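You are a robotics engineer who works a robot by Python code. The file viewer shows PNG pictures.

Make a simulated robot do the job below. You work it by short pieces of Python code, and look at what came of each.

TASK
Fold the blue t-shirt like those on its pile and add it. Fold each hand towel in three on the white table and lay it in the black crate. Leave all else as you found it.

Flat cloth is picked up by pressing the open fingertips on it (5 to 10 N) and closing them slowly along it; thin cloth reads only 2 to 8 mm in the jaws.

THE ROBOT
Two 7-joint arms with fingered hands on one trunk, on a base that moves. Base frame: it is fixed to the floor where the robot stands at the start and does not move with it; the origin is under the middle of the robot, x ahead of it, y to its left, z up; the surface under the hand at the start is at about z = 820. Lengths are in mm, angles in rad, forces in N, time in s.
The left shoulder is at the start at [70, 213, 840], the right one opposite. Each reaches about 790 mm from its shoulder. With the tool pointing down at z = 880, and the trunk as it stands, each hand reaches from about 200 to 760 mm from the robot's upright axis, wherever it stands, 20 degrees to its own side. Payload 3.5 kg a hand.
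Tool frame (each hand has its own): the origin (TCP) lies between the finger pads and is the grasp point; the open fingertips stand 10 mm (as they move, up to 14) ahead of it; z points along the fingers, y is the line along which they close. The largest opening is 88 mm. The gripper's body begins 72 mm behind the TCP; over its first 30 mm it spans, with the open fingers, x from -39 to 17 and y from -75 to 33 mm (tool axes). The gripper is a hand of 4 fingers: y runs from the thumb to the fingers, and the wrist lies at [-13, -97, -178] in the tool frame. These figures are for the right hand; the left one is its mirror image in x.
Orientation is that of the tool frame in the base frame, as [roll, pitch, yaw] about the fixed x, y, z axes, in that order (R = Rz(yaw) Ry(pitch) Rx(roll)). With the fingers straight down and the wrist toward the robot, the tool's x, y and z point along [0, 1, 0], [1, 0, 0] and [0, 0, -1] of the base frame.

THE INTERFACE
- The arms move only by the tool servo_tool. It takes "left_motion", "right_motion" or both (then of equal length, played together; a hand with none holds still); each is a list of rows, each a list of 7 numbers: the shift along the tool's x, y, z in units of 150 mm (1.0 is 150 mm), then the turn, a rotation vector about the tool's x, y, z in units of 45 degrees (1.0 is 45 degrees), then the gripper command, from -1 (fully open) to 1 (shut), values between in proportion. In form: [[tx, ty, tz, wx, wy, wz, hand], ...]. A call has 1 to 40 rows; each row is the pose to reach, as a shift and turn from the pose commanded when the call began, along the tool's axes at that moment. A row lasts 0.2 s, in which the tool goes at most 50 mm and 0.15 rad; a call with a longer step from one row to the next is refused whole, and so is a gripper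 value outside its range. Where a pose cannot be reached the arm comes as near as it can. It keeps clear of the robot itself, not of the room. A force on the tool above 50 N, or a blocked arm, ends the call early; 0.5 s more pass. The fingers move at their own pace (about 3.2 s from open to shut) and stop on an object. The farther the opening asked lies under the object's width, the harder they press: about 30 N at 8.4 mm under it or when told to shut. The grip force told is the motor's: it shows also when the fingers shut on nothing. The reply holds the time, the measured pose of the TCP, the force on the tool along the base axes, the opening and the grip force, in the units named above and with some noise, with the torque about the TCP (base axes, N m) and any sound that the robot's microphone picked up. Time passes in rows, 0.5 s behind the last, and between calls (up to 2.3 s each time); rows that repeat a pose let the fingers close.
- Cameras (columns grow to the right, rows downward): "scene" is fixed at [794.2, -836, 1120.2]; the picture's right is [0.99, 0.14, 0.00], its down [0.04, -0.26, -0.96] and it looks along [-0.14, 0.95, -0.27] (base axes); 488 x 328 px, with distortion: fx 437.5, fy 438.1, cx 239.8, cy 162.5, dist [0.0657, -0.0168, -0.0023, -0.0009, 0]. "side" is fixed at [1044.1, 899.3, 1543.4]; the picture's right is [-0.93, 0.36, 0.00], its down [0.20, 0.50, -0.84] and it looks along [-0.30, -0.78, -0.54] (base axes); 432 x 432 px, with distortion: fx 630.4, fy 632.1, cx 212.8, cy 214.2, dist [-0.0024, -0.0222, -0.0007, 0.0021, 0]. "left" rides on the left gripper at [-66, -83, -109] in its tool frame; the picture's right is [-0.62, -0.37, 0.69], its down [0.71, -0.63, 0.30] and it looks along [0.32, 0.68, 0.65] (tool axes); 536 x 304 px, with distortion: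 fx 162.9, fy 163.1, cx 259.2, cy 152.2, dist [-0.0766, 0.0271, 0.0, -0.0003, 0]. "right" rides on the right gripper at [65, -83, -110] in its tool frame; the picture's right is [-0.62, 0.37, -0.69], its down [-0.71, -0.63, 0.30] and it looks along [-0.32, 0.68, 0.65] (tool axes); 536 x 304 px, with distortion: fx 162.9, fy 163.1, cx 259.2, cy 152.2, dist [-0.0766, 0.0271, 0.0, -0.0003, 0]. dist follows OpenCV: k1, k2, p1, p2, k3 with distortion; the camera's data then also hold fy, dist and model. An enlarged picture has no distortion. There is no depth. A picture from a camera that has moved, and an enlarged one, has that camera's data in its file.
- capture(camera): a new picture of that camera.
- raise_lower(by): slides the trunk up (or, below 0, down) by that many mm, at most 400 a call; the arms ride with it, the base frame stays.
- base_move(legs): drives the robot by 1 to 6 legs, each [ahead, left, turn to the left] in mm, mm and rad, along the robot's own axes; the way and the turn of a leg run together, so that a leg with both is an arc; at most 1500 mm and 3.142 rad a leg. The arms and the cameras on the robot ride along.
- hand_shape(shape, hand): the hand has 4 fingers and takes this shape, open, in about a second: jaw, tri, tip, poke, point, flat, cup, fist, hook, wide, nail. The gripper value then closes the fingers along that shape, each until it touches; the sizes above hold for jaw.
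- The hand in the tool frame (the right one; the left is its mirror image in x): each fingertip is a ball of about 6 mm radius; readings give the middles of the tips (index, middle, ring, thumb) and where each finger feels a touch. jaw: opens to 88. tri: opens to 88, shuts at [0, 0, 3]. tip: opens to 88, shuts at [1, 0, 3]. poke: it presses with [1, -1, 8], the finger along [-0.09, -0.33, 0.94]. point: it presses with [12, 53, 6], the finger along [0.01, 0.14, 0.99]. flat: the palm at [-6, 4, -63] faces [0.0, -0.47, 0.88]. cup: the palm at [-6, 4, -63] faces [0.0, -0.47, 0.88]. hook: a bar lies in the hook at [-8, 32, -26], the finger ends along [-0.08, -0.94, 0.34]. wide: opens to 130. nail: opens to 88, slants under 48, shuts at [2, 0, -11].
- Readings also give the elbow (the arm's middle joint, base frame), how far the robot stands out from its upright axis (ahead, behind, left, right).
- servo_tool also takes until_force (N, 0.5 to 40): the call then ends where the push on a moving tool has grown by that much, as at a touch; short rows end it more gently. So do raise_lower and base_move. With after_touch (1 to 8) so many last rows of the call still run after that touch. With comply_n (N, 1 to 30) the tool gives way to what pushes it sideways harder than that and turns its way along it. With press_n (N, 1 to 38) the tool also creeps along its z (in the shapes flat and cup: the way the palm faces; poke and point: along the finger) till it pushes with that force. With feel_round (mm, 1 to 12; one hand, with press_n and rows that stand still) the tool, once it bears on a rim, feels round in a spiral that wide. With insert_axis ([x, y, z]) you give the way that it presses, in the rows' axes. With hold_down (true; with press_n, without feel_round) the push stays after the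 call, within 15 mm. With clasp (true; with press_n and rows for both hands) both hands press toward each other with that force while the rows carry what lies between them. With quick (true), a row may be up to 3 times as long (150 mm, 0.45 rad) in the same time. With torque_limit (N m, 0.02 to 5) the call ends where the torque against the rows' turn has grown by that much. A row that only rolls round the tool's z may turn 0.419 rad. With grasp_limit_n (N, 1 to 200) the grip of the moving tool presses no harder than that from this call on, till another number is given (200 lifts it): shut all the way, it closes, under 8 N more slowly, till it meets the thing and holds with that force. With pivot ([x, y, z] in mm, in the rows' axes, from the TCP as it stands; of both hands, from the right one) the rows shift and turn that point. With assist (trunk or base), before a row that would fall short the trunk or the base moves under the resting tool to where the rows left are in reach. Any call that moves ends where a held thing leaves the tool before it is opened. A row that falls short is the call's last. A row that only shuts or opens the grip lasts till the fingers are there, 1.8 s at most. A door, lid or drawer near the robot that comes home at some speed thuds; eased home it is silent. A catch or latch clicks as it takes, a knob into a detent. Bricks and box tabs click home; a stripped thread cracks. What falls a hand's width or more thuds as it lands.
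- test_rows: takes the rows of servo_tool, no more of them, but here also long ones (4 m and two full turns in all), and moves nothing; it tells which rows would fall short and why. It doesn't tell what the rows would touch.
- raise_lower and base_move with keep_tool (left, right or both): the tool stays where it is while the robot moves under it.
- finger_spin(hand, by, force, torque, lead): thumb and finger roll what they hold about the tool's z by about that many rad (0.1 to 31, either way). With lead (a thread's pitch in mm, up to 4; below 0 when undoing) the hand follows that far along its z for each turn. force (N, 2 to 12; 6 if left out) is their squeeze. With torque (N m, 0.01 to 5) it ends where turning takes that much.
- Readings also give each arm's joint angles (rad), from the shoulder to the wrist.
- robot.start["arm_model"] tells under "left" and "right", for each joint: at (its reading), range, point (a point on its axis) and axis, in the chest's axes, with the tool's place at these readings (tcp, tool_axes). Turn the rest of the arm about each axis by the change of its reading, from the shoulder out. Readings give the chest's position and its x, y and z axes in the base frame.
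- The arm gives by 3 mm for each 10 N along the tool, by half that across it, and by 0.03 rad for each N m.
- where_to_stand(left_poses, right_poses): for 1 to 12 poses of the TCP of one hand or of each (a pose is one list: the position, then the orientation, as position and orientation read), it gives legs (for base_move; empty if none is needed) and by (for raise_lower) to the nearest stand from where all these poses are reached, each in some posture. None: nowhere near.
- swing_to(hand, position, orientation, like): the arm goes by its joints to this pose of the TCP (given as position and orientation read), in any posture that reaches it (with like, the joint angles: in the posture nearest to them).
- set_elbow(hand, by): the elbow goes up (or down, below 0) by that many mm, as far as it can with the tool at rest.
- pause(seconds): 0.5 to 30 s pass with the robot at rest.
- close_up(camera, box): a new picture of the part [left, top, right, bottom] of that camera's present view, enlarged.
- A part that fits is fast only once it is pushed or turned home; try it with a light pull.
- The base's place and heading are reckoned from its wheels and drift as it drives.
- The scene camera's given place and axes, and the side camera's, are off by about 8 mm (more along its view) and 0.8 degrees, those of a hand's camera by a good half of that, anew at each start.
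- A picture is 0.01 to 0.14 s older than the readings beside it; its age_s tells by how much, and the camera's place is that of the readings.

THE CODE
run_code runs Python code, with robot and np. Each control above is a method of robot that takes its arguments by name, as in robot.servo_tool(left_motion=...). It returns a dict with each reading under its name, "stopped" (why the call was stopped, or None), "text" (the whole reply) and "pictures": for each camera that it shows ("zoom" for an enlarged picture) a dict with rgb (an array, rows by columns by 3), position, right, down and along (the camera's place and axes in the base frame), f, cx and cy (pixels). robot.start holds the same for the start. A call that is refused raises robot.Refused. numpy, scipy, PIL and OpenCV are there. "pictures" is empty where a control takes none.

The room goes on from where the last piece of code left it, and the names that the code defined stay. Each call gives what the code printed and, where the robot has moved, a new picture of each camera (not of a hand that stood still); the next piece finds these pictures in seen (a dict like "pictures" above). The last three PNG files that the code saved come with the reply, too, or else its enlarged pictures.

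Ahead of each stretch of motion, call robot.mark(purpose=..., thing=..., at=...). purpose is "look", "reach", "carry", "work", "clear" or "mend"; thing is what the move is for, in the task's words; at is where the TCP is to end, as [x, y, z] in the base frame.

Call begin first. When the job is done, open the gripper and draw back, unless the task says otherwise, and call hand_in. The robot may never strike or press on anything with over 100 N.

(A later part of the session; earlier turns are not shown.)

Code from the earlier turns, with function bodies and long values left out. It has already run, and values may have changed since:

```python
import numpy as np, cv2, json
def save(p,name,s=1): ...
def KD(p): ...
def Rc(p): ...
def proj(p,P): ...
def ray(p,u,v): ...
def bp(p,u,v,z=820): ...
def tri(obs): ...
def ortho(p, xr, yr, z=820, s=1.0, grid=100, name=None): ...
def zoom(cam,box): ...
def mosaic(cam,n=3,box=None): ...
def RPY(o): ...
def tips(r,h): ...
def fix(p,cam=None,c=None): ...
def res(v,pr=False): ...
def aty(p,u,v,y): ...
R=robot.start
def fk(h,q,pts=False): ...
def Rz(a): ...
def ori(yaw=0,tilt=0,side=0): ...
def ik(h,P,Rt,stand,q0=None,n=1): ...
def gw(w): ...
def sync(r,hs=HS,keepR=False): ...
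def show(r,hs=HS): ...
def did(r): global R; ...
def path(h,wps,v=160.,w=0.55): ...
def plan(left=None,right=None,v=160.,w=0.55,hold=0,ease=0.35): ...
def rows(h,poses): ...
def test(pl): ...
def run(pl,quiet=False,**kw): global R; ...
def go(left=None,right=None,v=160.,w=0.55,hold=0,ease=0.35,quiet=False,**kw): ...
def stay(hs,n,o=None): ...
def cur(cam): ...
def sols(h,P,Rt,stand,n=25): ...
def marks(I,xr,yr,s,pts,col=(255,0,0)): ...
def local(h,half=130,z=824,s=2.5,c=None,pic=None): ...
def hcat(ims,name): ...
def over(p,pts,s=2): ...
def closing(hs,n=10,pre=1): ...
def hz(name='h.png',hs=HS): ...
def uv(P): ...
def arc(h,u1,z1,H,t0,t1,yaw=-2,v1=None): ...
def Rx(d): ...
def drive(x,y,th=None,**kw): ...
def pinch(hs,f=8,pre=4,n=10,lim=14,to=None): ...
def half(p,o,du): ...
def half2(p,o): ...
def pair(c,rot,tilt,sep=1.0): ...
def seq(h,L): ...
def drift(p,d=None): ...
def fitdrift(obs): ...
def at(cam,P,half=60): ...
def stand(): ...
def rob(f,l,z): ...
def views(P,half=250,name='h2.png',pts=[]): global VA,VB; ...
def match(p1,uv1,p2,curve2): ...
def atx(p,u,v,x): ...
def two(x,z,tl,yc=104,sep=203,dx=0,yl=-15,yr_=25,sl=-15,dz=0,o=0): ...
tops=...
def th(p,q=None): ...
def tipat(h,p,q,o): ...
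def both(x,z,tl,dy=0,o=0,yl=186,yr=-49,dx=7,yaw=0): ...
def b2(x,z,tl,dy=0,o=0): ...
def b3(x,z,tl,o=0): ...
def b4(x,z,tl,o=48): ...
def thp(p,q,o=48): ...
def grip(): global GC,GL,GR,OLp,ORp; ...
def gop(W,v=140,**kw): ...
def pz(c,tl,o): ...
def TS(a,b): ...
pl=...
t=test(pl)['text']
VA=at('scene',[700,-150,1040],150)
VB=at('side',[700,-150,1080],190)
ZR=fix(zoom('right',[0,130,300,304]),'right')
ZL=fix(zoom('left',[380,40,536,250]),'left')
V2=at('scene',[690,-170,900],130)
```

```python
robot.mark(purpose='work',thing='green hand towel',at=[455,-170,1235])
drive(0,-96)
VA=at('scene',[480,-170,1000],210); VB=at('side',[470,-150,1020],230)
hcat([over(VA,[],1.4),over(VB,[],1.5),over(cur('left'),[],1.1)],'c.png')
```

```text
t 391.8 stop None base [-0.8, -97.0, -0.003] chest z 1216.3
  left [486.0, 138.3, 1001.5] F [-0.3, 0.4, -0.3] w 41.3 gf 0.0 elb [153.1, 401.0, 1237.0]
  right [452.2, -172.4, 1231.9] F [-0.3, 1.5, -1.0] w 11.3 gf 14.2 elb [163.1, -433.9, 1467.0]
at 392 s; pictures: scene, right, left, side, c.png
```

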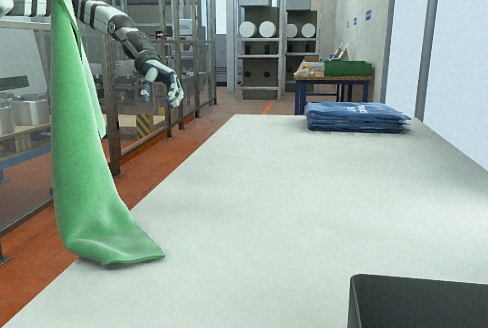

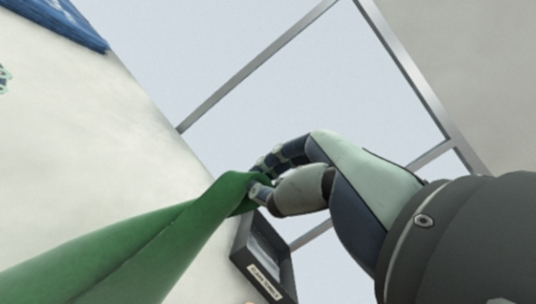

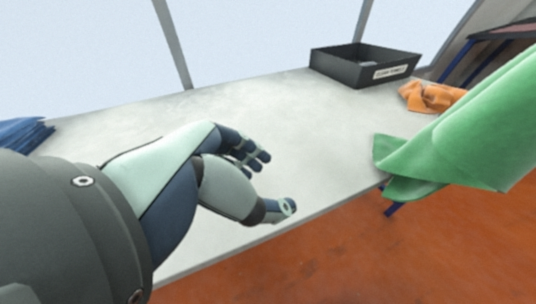

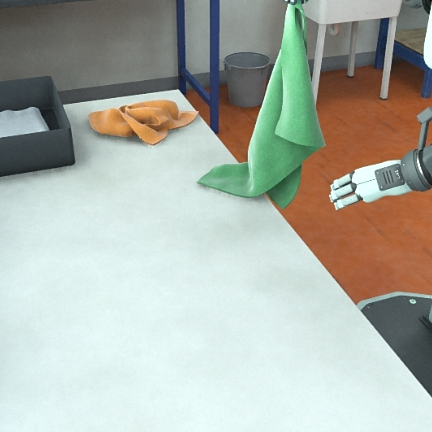

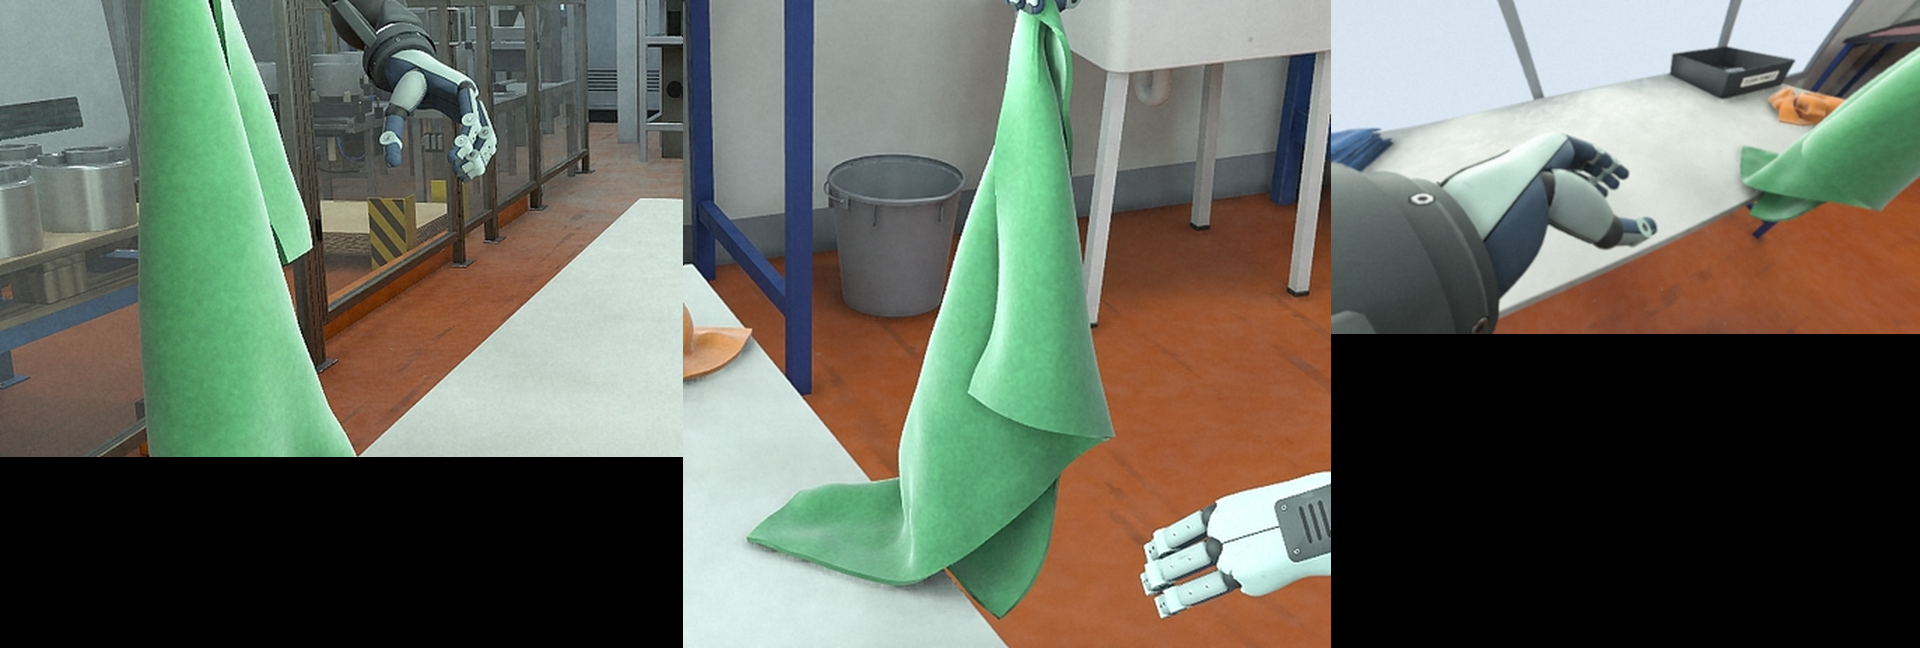

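```python
VA=at('scene',[590,-200,830],90); VB=at('side',[590,-180,830],110)
hcat([over(VA,[],1.4),over(VB,[],1.3)],'d.png')
tops((420,720),(-350,-50),z=826,s=2.0,n=3)
```

```text
at 393 s; pictures: d.png, o.png
```

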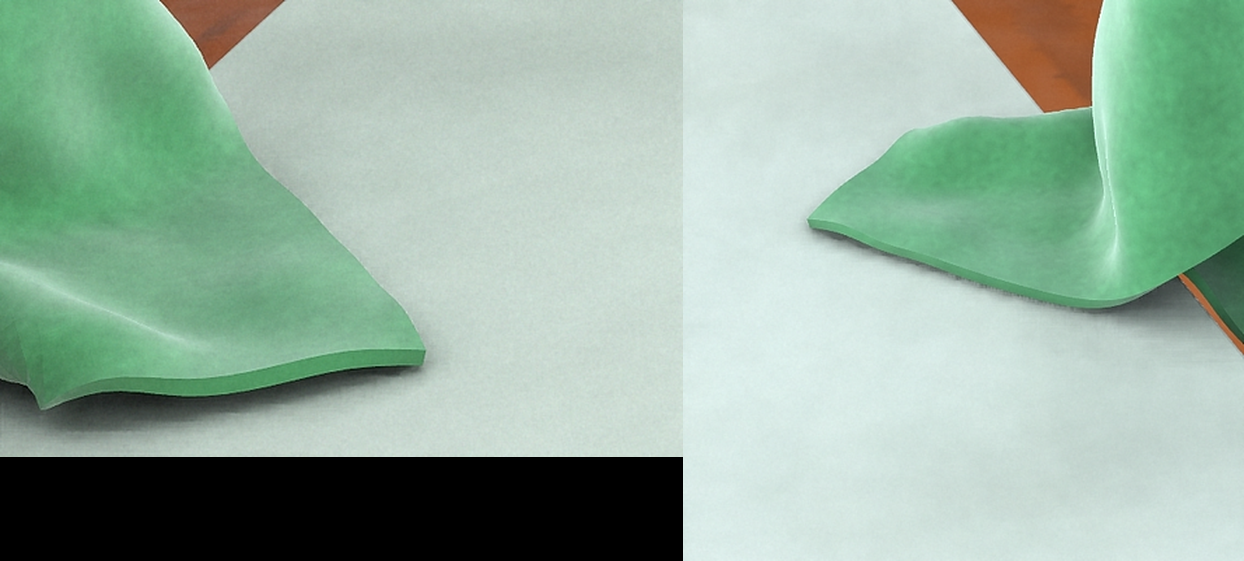

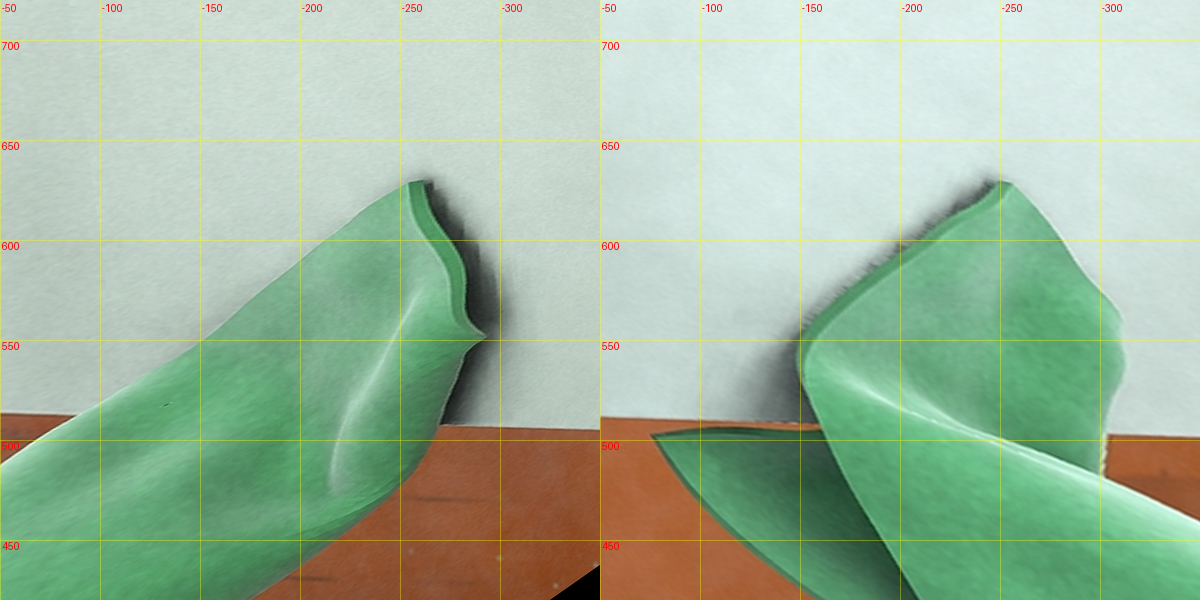

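```python
pl=plan(right=[([455,-170,1235],ori(55,35,-8),0),([458,-165,1235],ori(95,32,-15),0)],v=120,w=0.65)
t=test(pl)['text']; print(t[:300],len(pl['right']))
if 'every row' in t:
    robot.mark(purpose='work',thing='green hand towel',at=[458,-165,1235])
    run(pl)
    VA=at('scene',[480,-170,1000],210); VB=at('side',[470,-150,1020],230)
    hcat([over(VA,[],1.4),over(VB,[],1.5),over(cur('left'),[],1.1)],'c.png')
```

```text
13 rows: every row is in reach
right fingertips at the last pose, as now bent (base frame): [[455.0, -154.0, 1237.0], [469.0, -153.0, 1241.0], [482.0, -160.0, 1243.0], [461.0, -168.0, 1233.0]]
every row is in reach
right fingertips at the last pose, as now bent (base frame): [[455.0, -154.0, 1237.0], [469.0, -153.0, 1241.0], [482.0, -160.0, 1243.0], [461.0, -168.0, 1233.0]] 13
t 396.5 stop None base [-0.9, -97.1, -0.003] chest z 1216.3
  right [459.7, -166.2, 1234.3] F [-0.2, 1.8, 0.5] w 10.2 gf 14.4 elb [214.0, -535.8, 1338.9]
   right joints allow a turn about the tool's z of: [4.887, -2.618]
at 397 s; pictures: scene, right, side, c.png
```

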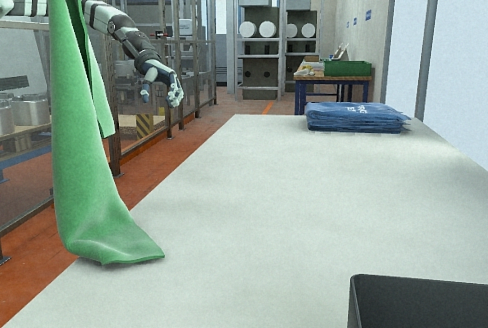

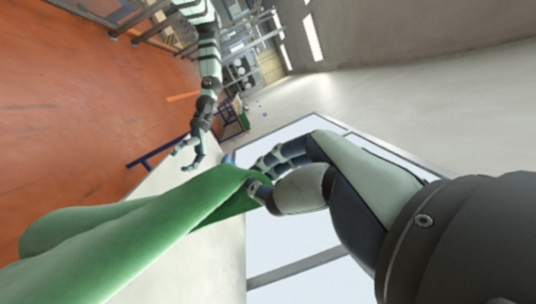

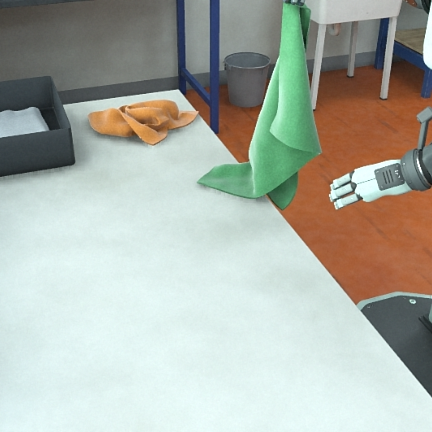

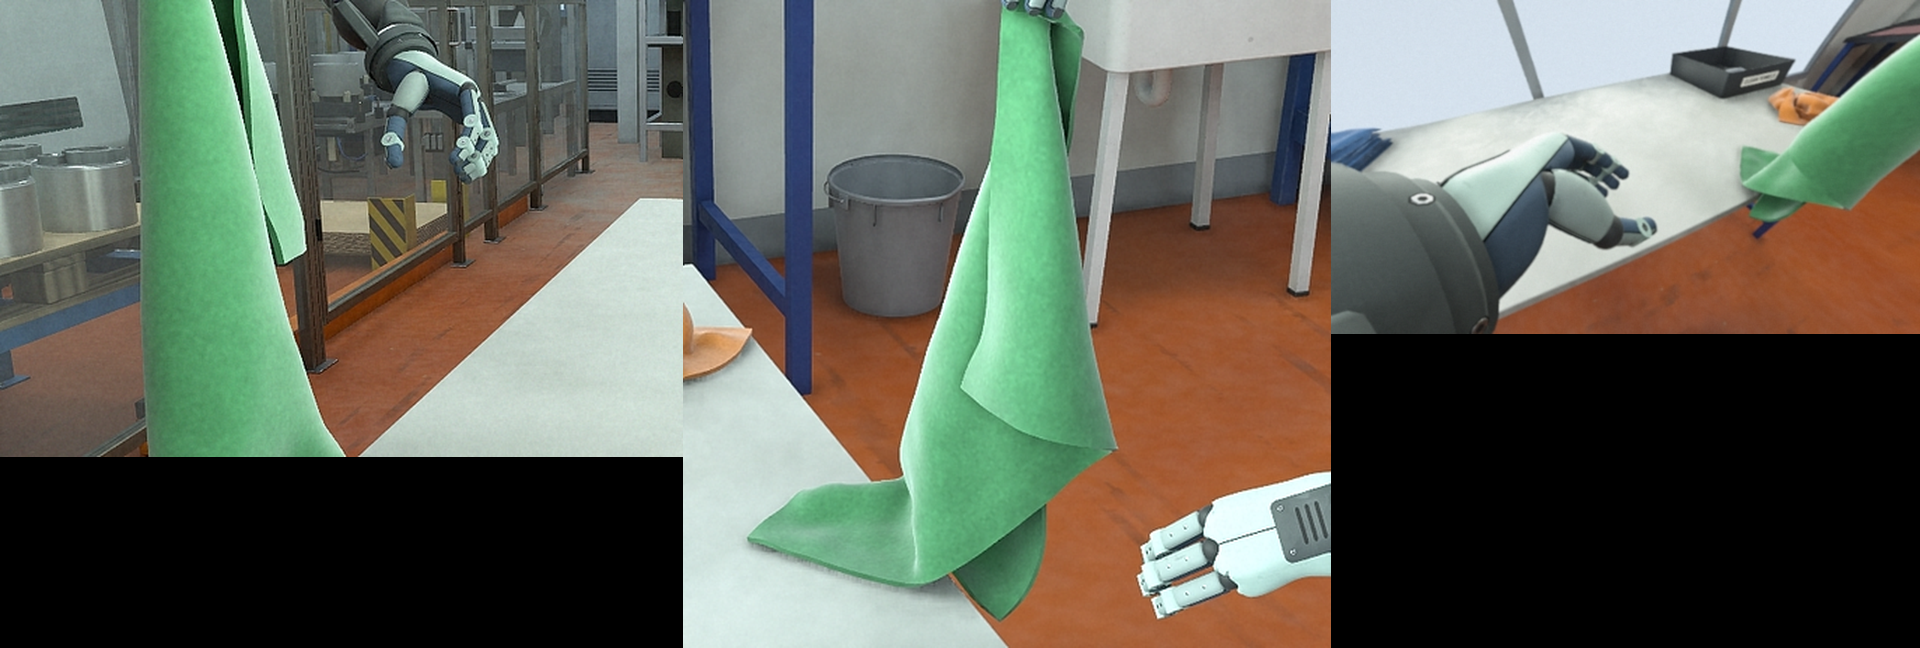

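```python
pl=plan(right=[([372,-165,1215],ori(100,32,-12),0)],v=110)
t=test(pl)['text']; print(t[:300],len(pl['right']))
if 'every row' in t:
    robot.mark(purpose='work',thing='green hand towel',at=[372,-165,1215])
    run(pl)
    VA=at('scene',[420,-170,1000],210); VB=at('side',[400,-150,980],260)
    hcat([over(VA,[],1.4),over(VB,[],1.5),over(cur('left'),[],1.1)],'d.png')
```

```text
5 rows: every row is in reach
right fingertips at the last pose, as now bent (base frame): [[367.0, -154.0, 1218.0], [381.0, -153.0, 1220.0], [396.0, -158.0, 1223.0], [373.0, -168.0, 1213.0]]
every row is in reach
right fingertips at the last pose, as now bent (base frame): [[367.0, -154.0, 1218.0], [381.0, -153.0, 1220.0], [396.0, -158.0, 1223.0], [373.0, -168.0, 1213.0]] 5
t 399.5 stop None base [-0.9, -97.1, -0.003] chest z 1216.3
  right [373.7, -165.9, 1214.9] F [-0.1, 1.8, 0.4] w 10.2 gf 14.7 elb [179.1, -562.1, 1323.0]
   right joints allow a turn about the tool's z of: [1.047, -2.269]
at 400 s; pictures: scene, right, side, d.png
```

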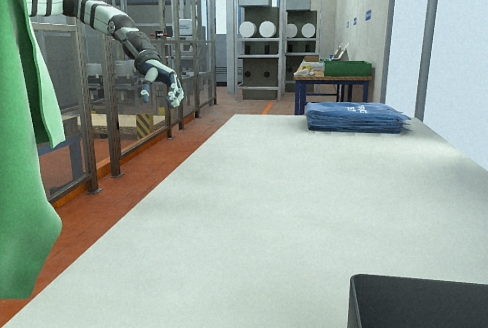

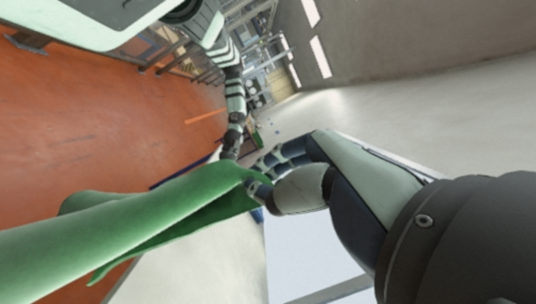

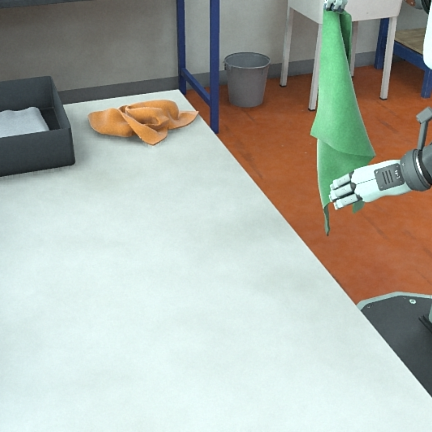

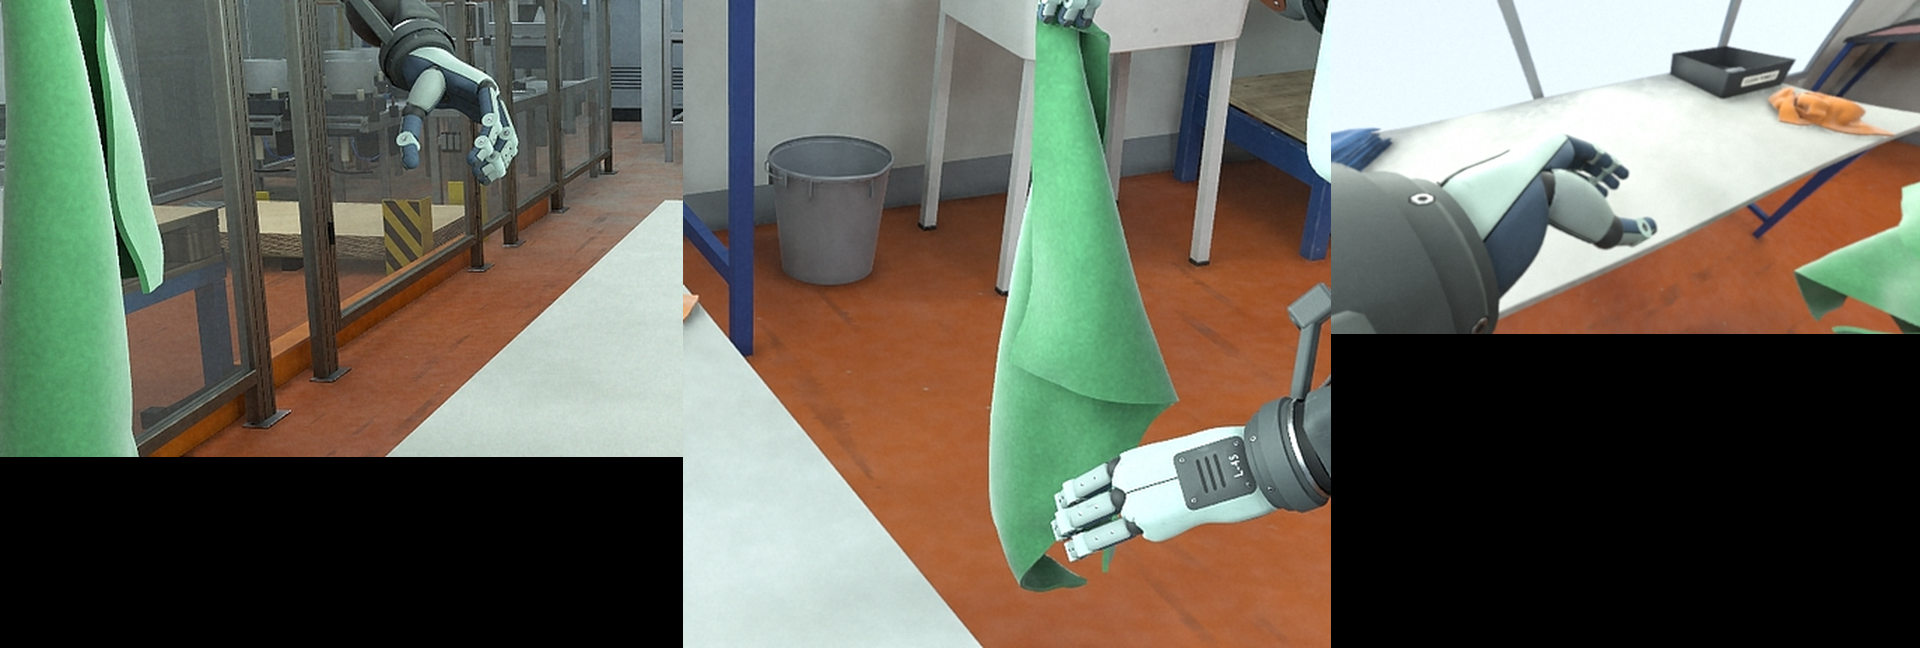

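```python
VA=at('scene',[400,-170,1020],150); VB=at('side',[390,-150,1020],200); ZR=fix(zoom('right',[0,130,300,304]),'right')
hcat([over(VA,[],1.3),over(VB,[],1.4),over(ZR,[],1.2)],'c.png')
```

```text
at 402 s; pictures: c.png
```

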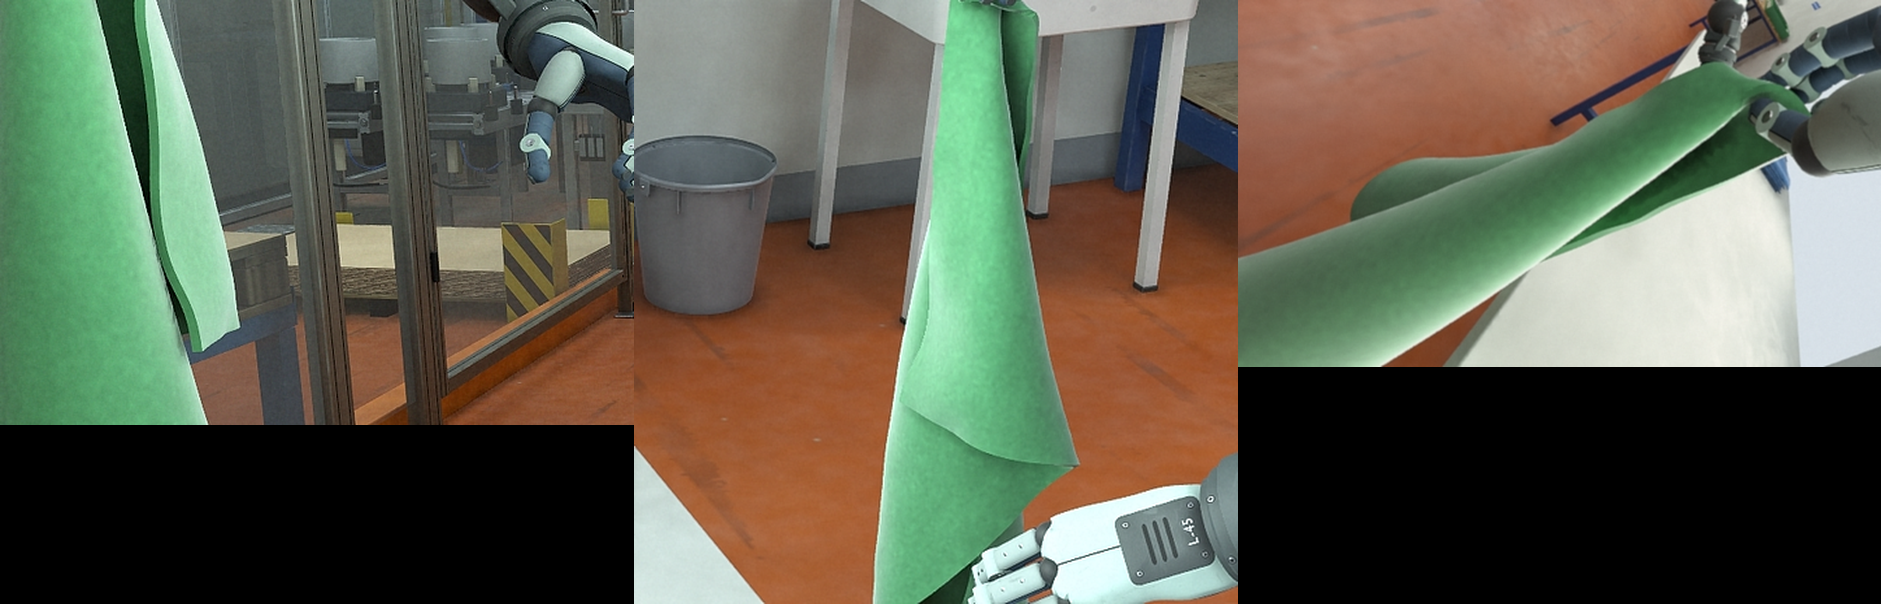

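```python
VA=at('scene',[400,-150,965],70); VB=at('side',[395,-130,965],90); ZL=fix(zoom('left',[400,130,536,304]),'left')
hcat([over(VA,[],1.2),over(VB,[],1.3),over(ZL,[],1.3)],'d.png')
```

```text
at 404 s; pictures: d.png
```

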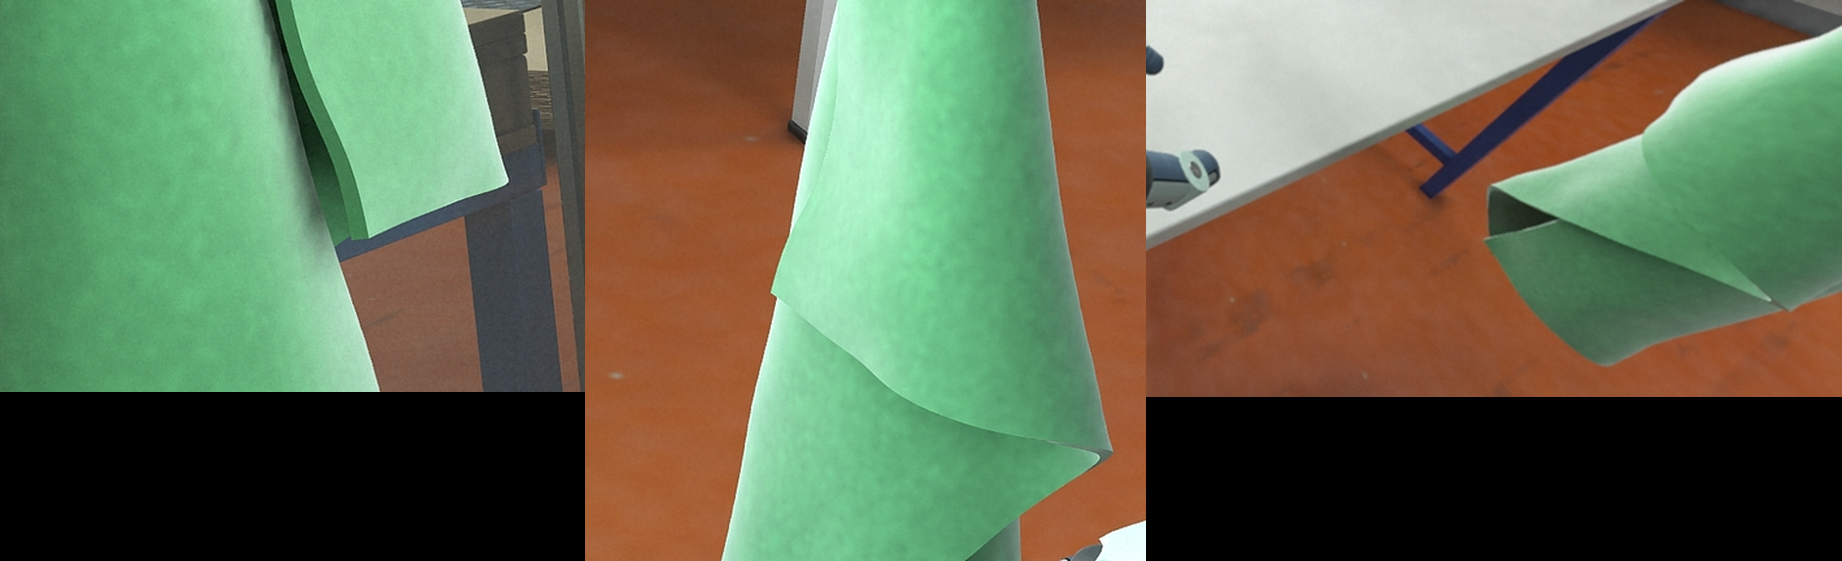

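```python
a_=lambda u,v:(VA,u/1.2,v/1.2); b_=lambda u,v:(VB,(u-585)/1.3,v/1.3); l_=lambda u,v:(ZL,(u-1146)/1.3,v/1.3)
print('front',tri([a_(507,183),b_(772,291)]))
print('Uturn',tri([b_(1112,452),l_(1789,308)]))
for y in (-140,-150,-160,-170,-180,-190): 
    p=aty(VA,362/1.2,238/1.2,y); print(y,p.round(),round(np.linalg.norm(p-np.array(R['right_position']))), (proj(VB,[p])[0]*1.3+[585,0]).round())
for uv in [(850,350),(915,402),(1000,430)]:
    print(uv,[bp(VB,(uv[0]-585)/1.3,uv[1]/1.3,z).round() for z in (955,965)])
print('l rim',[bp(ZL,(u-1146)/1.3,v/1.3,960).round() for u,v in [(1645,130),(1660,200),(1720,260)]])
```

```text
front (array([ 435.86 , -123.355,  967.2  ]), [4.933711975723348, 4.9337119757234404])
Uturn (array([337.161, -77.796, 925.301]), [6.035005017767985, 6.0350050177678956])
-140 [ 410. -140.  953.] 266 [807. 312.]
-150 [ 416. -150.  955.] 263 [775. 295.]
-160 [ 422. -160.  958.] 262 [744. 278.]
-170 [ 428. -170.  961.] 260 [713. 261.]
-180 [ 434. -180.  963.] 259 [683. 244.]
-190 [ 440. -190.  966.] 259 [652. 227.]
(850, 350) [array([ 413., -107.,  955.]), array([424., -90., 965.])]
(915, 402) [array([413., -69., 955.]), array([423., -53., 965.])]
(1000, 430) [array([398., -44., 955.]), array([409., -28., 965.])]
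l rim [array([408., -91., 960.]), array([386., -52., 960.]), array([366., -42., 960.])]
at 404 s; pictures: none, as the robot has not moved
```

```python
st=stand()
for yaw in (-30,-45,-60,-75,-90):
    out=[]
    for sd in (-45,-60,-75):
        e,q=ik('left',[425,-135,985],ori(yaw,0,sd),st,n=3); out.append((round(e),q.round(1).tolist()))
    print(yaw,out)
for yaw,tl,sd in ((130,25,-10),(150,15,-15),(170,5,-20),(150,25,0)):
    pl=plan(right=[([390,-150,1215],ori(yaw,tl,sd),0)],v=110); t=test(pl)['text']; print(yaw,t[:160].split('\n')[0])
```

```text
-30 [(0, [1.8, 0.6, 1.0, 2.0, 0.1, 0.0, -0.6]), (0, [1.6, 0.7, 1.0, 1.9, -0.1, -0.1, -0.5]), (0, [1.4, 0.7, 1.0, 1.8, -0.3, -0.3, -0.5])]
-45 [(0, [1.8, 0.6, 1.0, 1.8, 0.1, -0.3, -0.7]), (0, [1.6, 0.6, 1.0, 1.7, -0.0, -0.5, -0.6]), (0, [1.4, 0.6, 1.1, 1.5, -0.2, -0.7, -0.5])]
-60 [(0, [1.8, 0.4, 1.0, 1.6, 0.1, -0.6, -0.8]), (0, [1.6, 0.5, 1.0, 1.4, 0.0, -0.8, -0.7]), (0, [1.4, 0.4, 1.2, 1.3, -0.0, -1.0, -0.6])]
-75 [(0, [1.7, 0.3, 0.9, 1.4, 0.1, -0.9, -0.9]), (0, [1.6, 0.3, 1.0, 1.2, 0.0, -1.2, -0.8]), (0, [1.4, 0.2, 1.1, 0.9, 0.1, -1.4, -0.7])]
-90 [(0, [1.7, 0.1, 0.8, 1.1, 0.0, -1.2, -1.0]), (0, [1.5, 0.1, 0.9, 0.8, 0.0, -1.5, -0.9]), (0, [1.3, -0.1, 1.0, 0.4, 0.0, -1.9, -0.7])]
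6 rows: every row is in reach
right fingertips at the last pose, as now bent (base frame): [[380.0, -144.0, 1216.0], [392.0, -136.0, 1219.0], [406.0, -132.0, 1221.0], [391.0, -154.0, 1214.0]]
130 every row is in reach
9 rows: every row is in reach
right fingertips at the last pose, as now bent (base frame): [[379.0, -148.0, 1214.0], [387.0, -136.0, 1217.0], [399.0, -129.0, 1222.0], [392.0, -154.0, 1214.0]]
150 every row is in reach
13 rows: every row is in reach
right fingertips at the last pose, as now bent (base frame): [[379.0, -153.0, 1211.0], [382.0, -139.0, 1216.0], [390.0, -128.0, 1223.0], [393.0, -154.0, 1214.0]]
170 every row is in reach
10 rows: every row is in reach
right fingertips at the last pose, as now bent (base frame): [[379.0, -150.0, 1217.0], [386.0, -137.0, 1217.0], [398.0, -127.0, 1218.0], [392.0, -154.0, 1214.0]]
150 every row is in reach
at 407 s; pictures: scene, side
```

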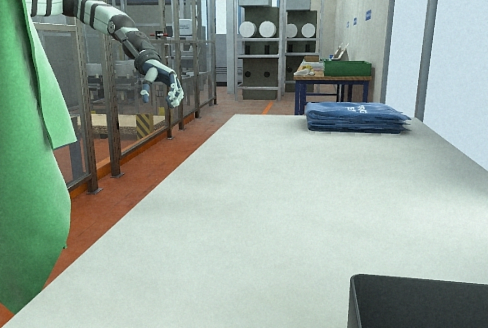

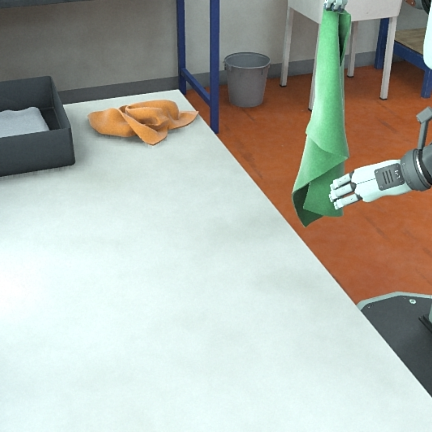

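```python
robot.mark(purpose='work',thing='green hand towel',at=[470,-165,1215])
drive(95,-97)
VA=at('scene',[490,-170,960],190); VB=at('side',[480,-150,960],240)
hcat([over(VA,[],1.3),over(VB,[],1.4),over(cur('left'),[],1.1)],'c.png')
```

```text
t 408.9 stop None base [99.3, -94.3, -0.002] chest z 1216.3
  left [583.3, 140.1, 1000.9] F [-0.3, 0.6, -0.1] w 41.4 gf 0.0 elb [248.0, 401.9, 1237.0]
  right [470.7, -163.7, 1215.4] F [-0.7, 1.6, 0.8] w 10.2 gf 14.0 elb [276.9, -561.1, 1322.7]
at 409 s; pictures: scene, right, left, side, c.png
```

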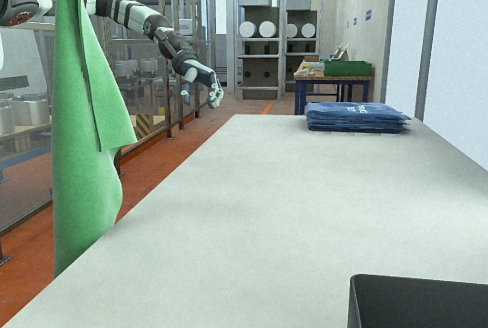

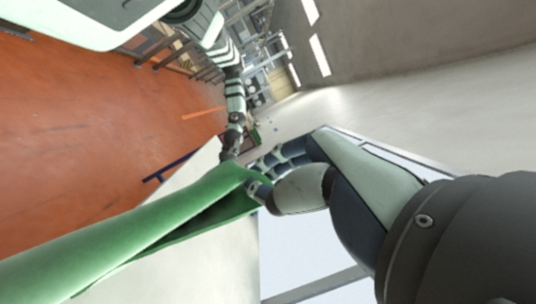

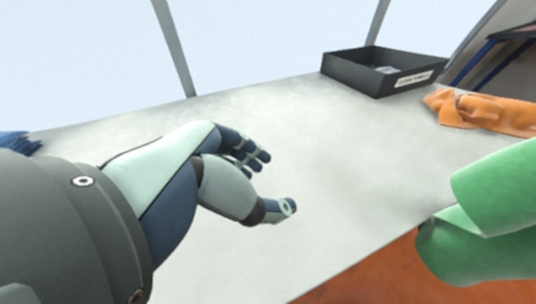

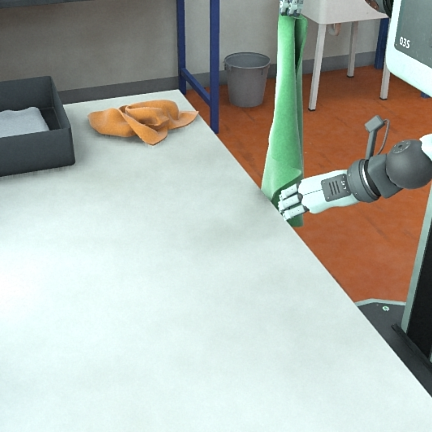

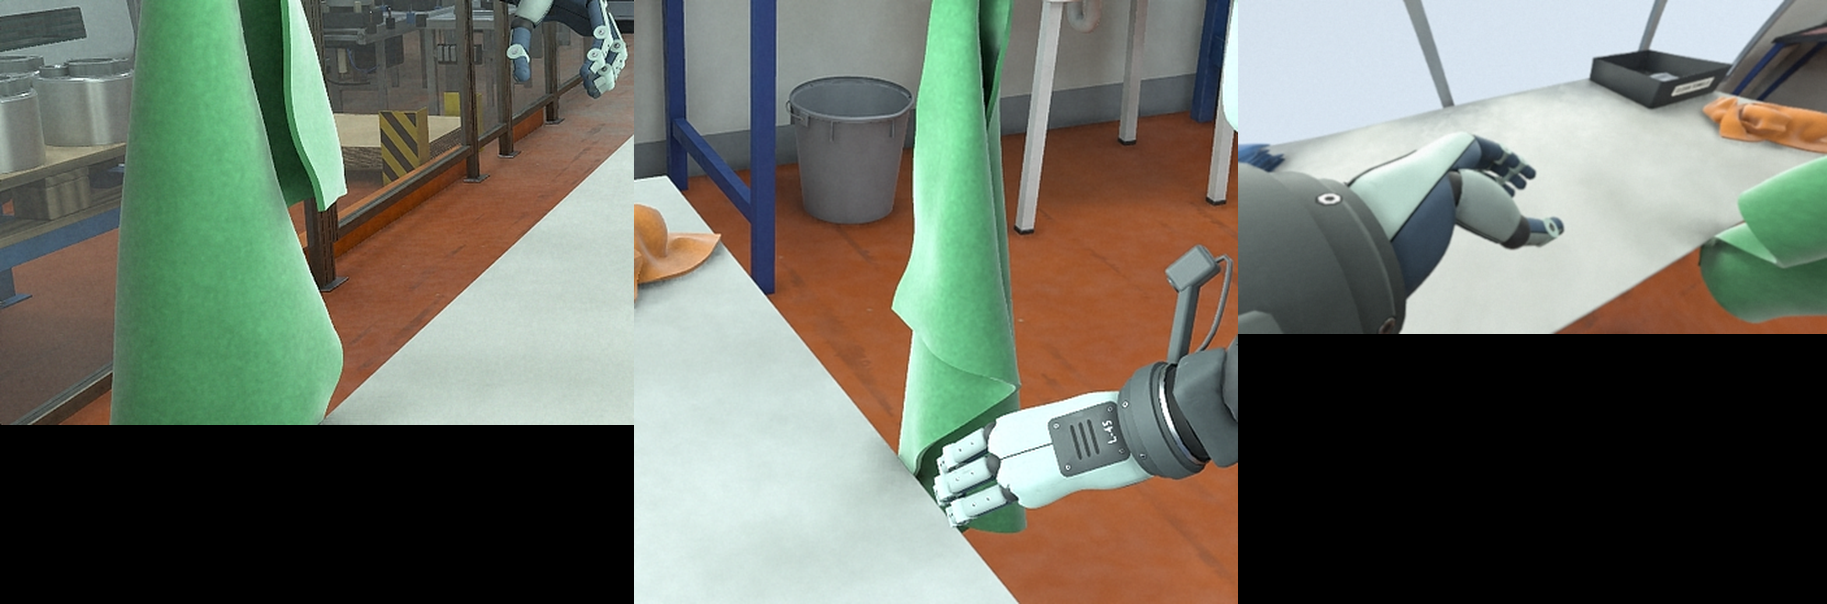

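```python
VA=at('scene',[520,-150,975],80); VB=at('side',[510,-130,975],100); ZL=fix(zoom('left',[390,110,536,280]),'left')
hcat([over(VA,[],1.2),over(VB,[],1.3),over(ZL,[],1.3)],'d.png')
```

```text
at 411 s; pictures: d.png
```

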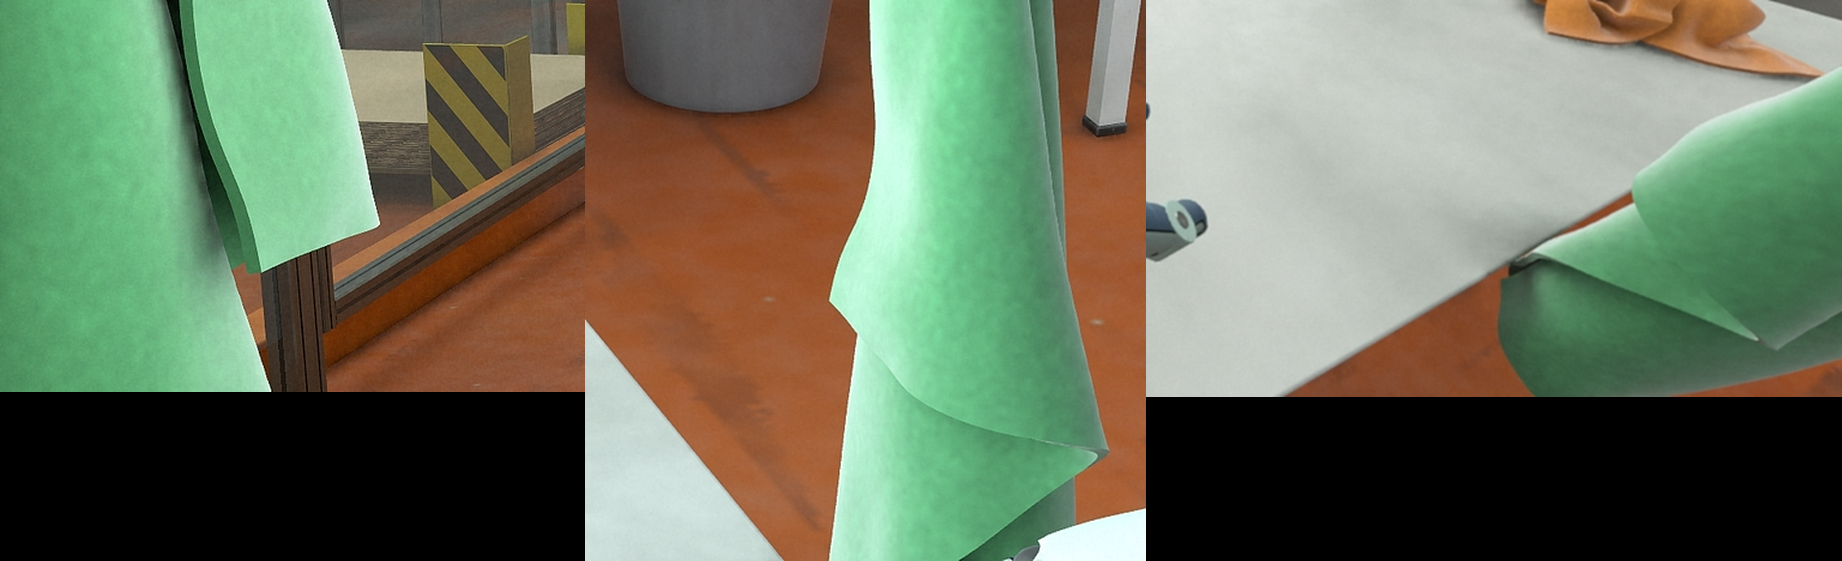

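```python
K,_=tri([a_(379,225),b_(830,300)]); print('kink',K,_)
print('Uturn',tri([b_(1109,450),l_(1776,349)]))
for y in (-130,-140,-150,-160,-170): 
    p=aty(VA,252/1.2,270/1.2,y); print(y,p.round(),'dist to kink',round(np.linalg.norm(p-K)))
print('l rim',[bp(ZL,(u-1146)/1.3,v/1.3,z).round() for u,v,z in [(1633,185,965),(1645,232,960),(1700,285,950)]])
print('side rim',[bp(VB,(u-585)/1.3,v/1.3,z).round() for u,v,z in [(860,338,963),(905,390,958),(1000,430,945)]])
```

```text
kink [ 530.023 -126.675  967.2  ] [6.418383672870194, 6.418383672870083]
Uturn (array([435.841, -85.973, 920.205]), [5.056920416543712, 5.056920416543539])
-130 [ 499. -130.  950.] dist to kink 36
-140 [ 503. -140.  952.] dist to kink 33
-150 [ 508. -150.  955.] dist to kink 34
-160 [ 512. -160.  957.] dist to kink 39
-170 [ 517. -170.  960.] dist to kink 46
l rim [array([504., -73., 965.]), array([489., -56., 960.]), array([468., -61., 950.])]
side rim [array([ 521., -113.,  963.]), array([519., -80., 958.]), array([490., -64., 945.])]
at 411 s; pictures: none, as the robot has not moved
```

```python
QG=ori(-88,0,-58); PG=np.array([512,-136,985.]); Pp=PG-52*QG[:,2]
pl=plan(left=[([600,-10,1018],ori(-48,0,-52),60),(Pp,QG,60)],v=150,w=0.65)
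t=test(pl)['text']; print(t[:120],Pp)
if 'every row' in t:
    robot.mark(purpose='reach',thing='green hand towel',at=PG.tolist())
    run(pl)
    T=tips(R,'left'); print(T.round())
    VA=at('scene',[530,-150,985],80); VB=at('side',[520,-130,985],100); ZL=fix(zoom('left',[200,110,400,290]),'left')
    hcat([over(VA,T,1.2),over(VB,T,1.2),over(ZL,list(T)+[K],1.4)],'c.png')
```

```text
15 rows: every row is in reach
left fingertips at the last pose, as now bent (base frame): [[552.0, -161.0, 1015.0], [560.0, -161.0, 1003.0], [570.0, -161.0, 993.0], [554.0, -106.0, 1011.0]]
every row is in reach
left fingertips at the last pose, as now bent (base frame): [[552.0, -161.0, 1015.0], [560.0, -161 [ 556.072 -134.461 1012.556]
t 418.0 stop None base [99.2, -94.3, -0.002] chest z 1216.2
  left [556.9, -134.8, 1011.8] F [-0.2, 0.4, 0.0] w 58.2 gf 0.1 elb [461.0, 101.0, 1193.9]
   left joints allow a turn about the tool's z of: [0.0, -1.571]
[[ 553. -171. 1014.]
 [ 560. -171. 1003.]
 [ 570. -170.  992.]
 [ 554.  -97. 1011.]]
at 418 s; pictures: scene, left, side, c.png
```

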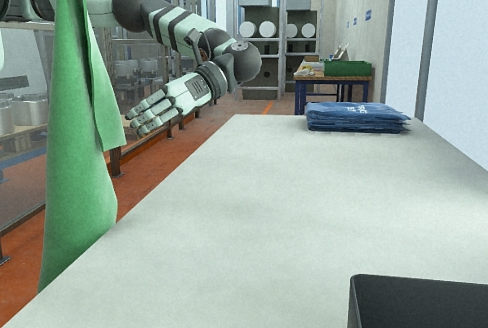

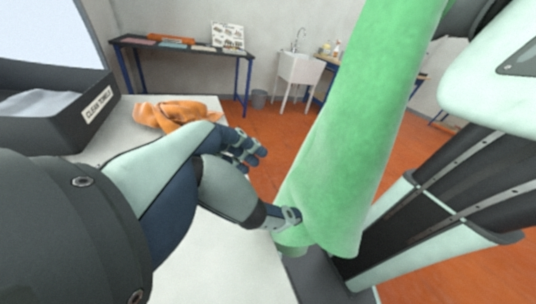

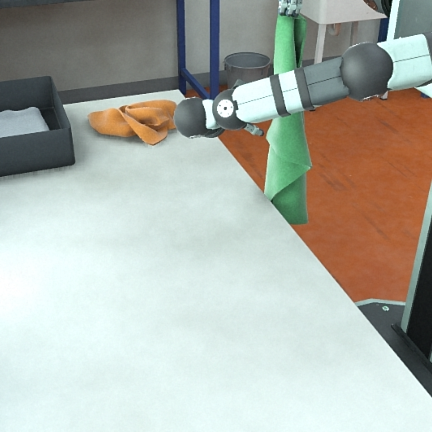

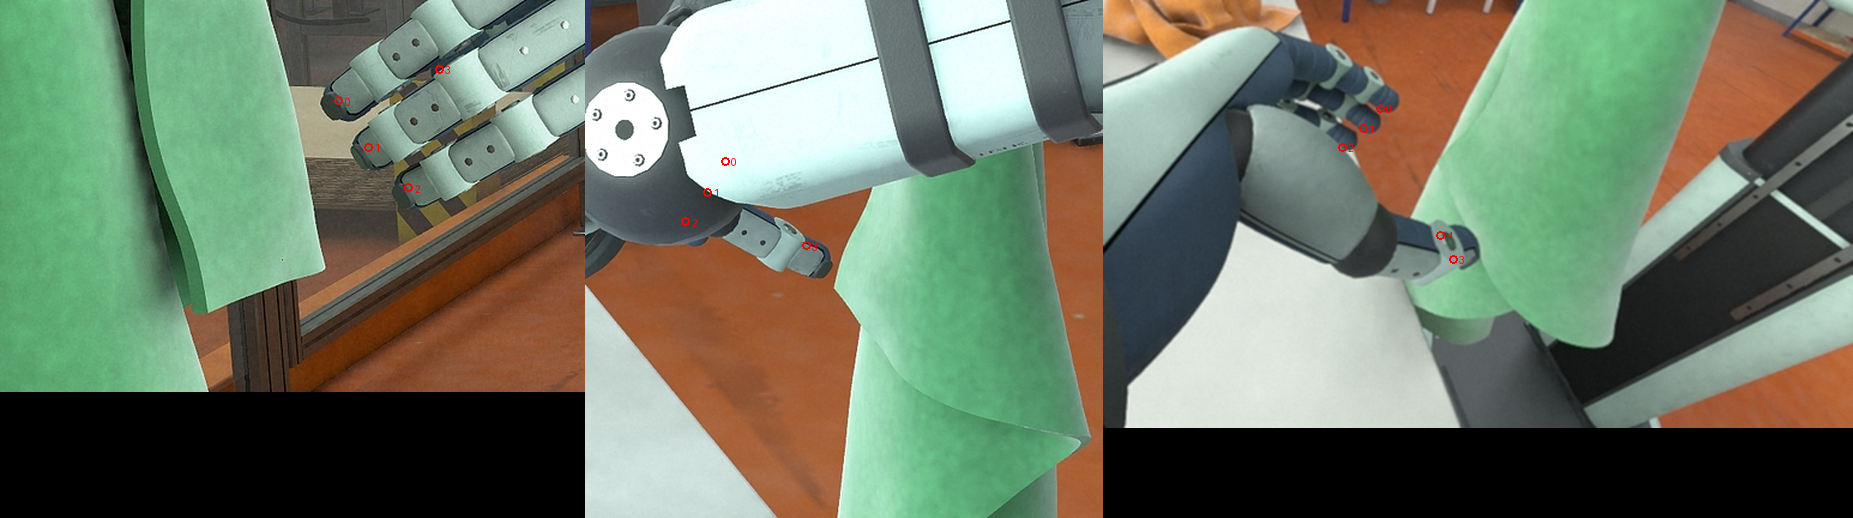

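```python
K,_=tri([(VA,324/1.2,270/1.2),(VB,(822-585)/1.2,276/1.2)]); print(K,_)
PG=np.array([510,-132,984.])
robot.mark(purpose='reach',thing='green hand towel',at=PG.tolist())
go(left=[(PG,QG,70)],v=60)
T=tips(R,'left')
VA=at('scene',[520,-150,985],80); ZL=fix(zoom('left',[200,110,400,290]),'left')
hcat([over(VA,[],1.3),over(ZL,[],1.6)],'d.png')
```

```text
[ 529.045 -140.576  968.403] [7.190255080394594, 7.190255080394679]
t 419.8 stop None base [99.2, -94.3, -0.002] chest z 1216.2
  left [510.2, -131.8, 983.2] F [0.0, 0.5, -0.3] w 68.5 gf 0.0 elb [462.0, 138.0, 1209.1]
   left joints allow a turn about the tool's z of: [0.175, -1.745]
at 420 s; pictures: scene, left, side, d.png
```

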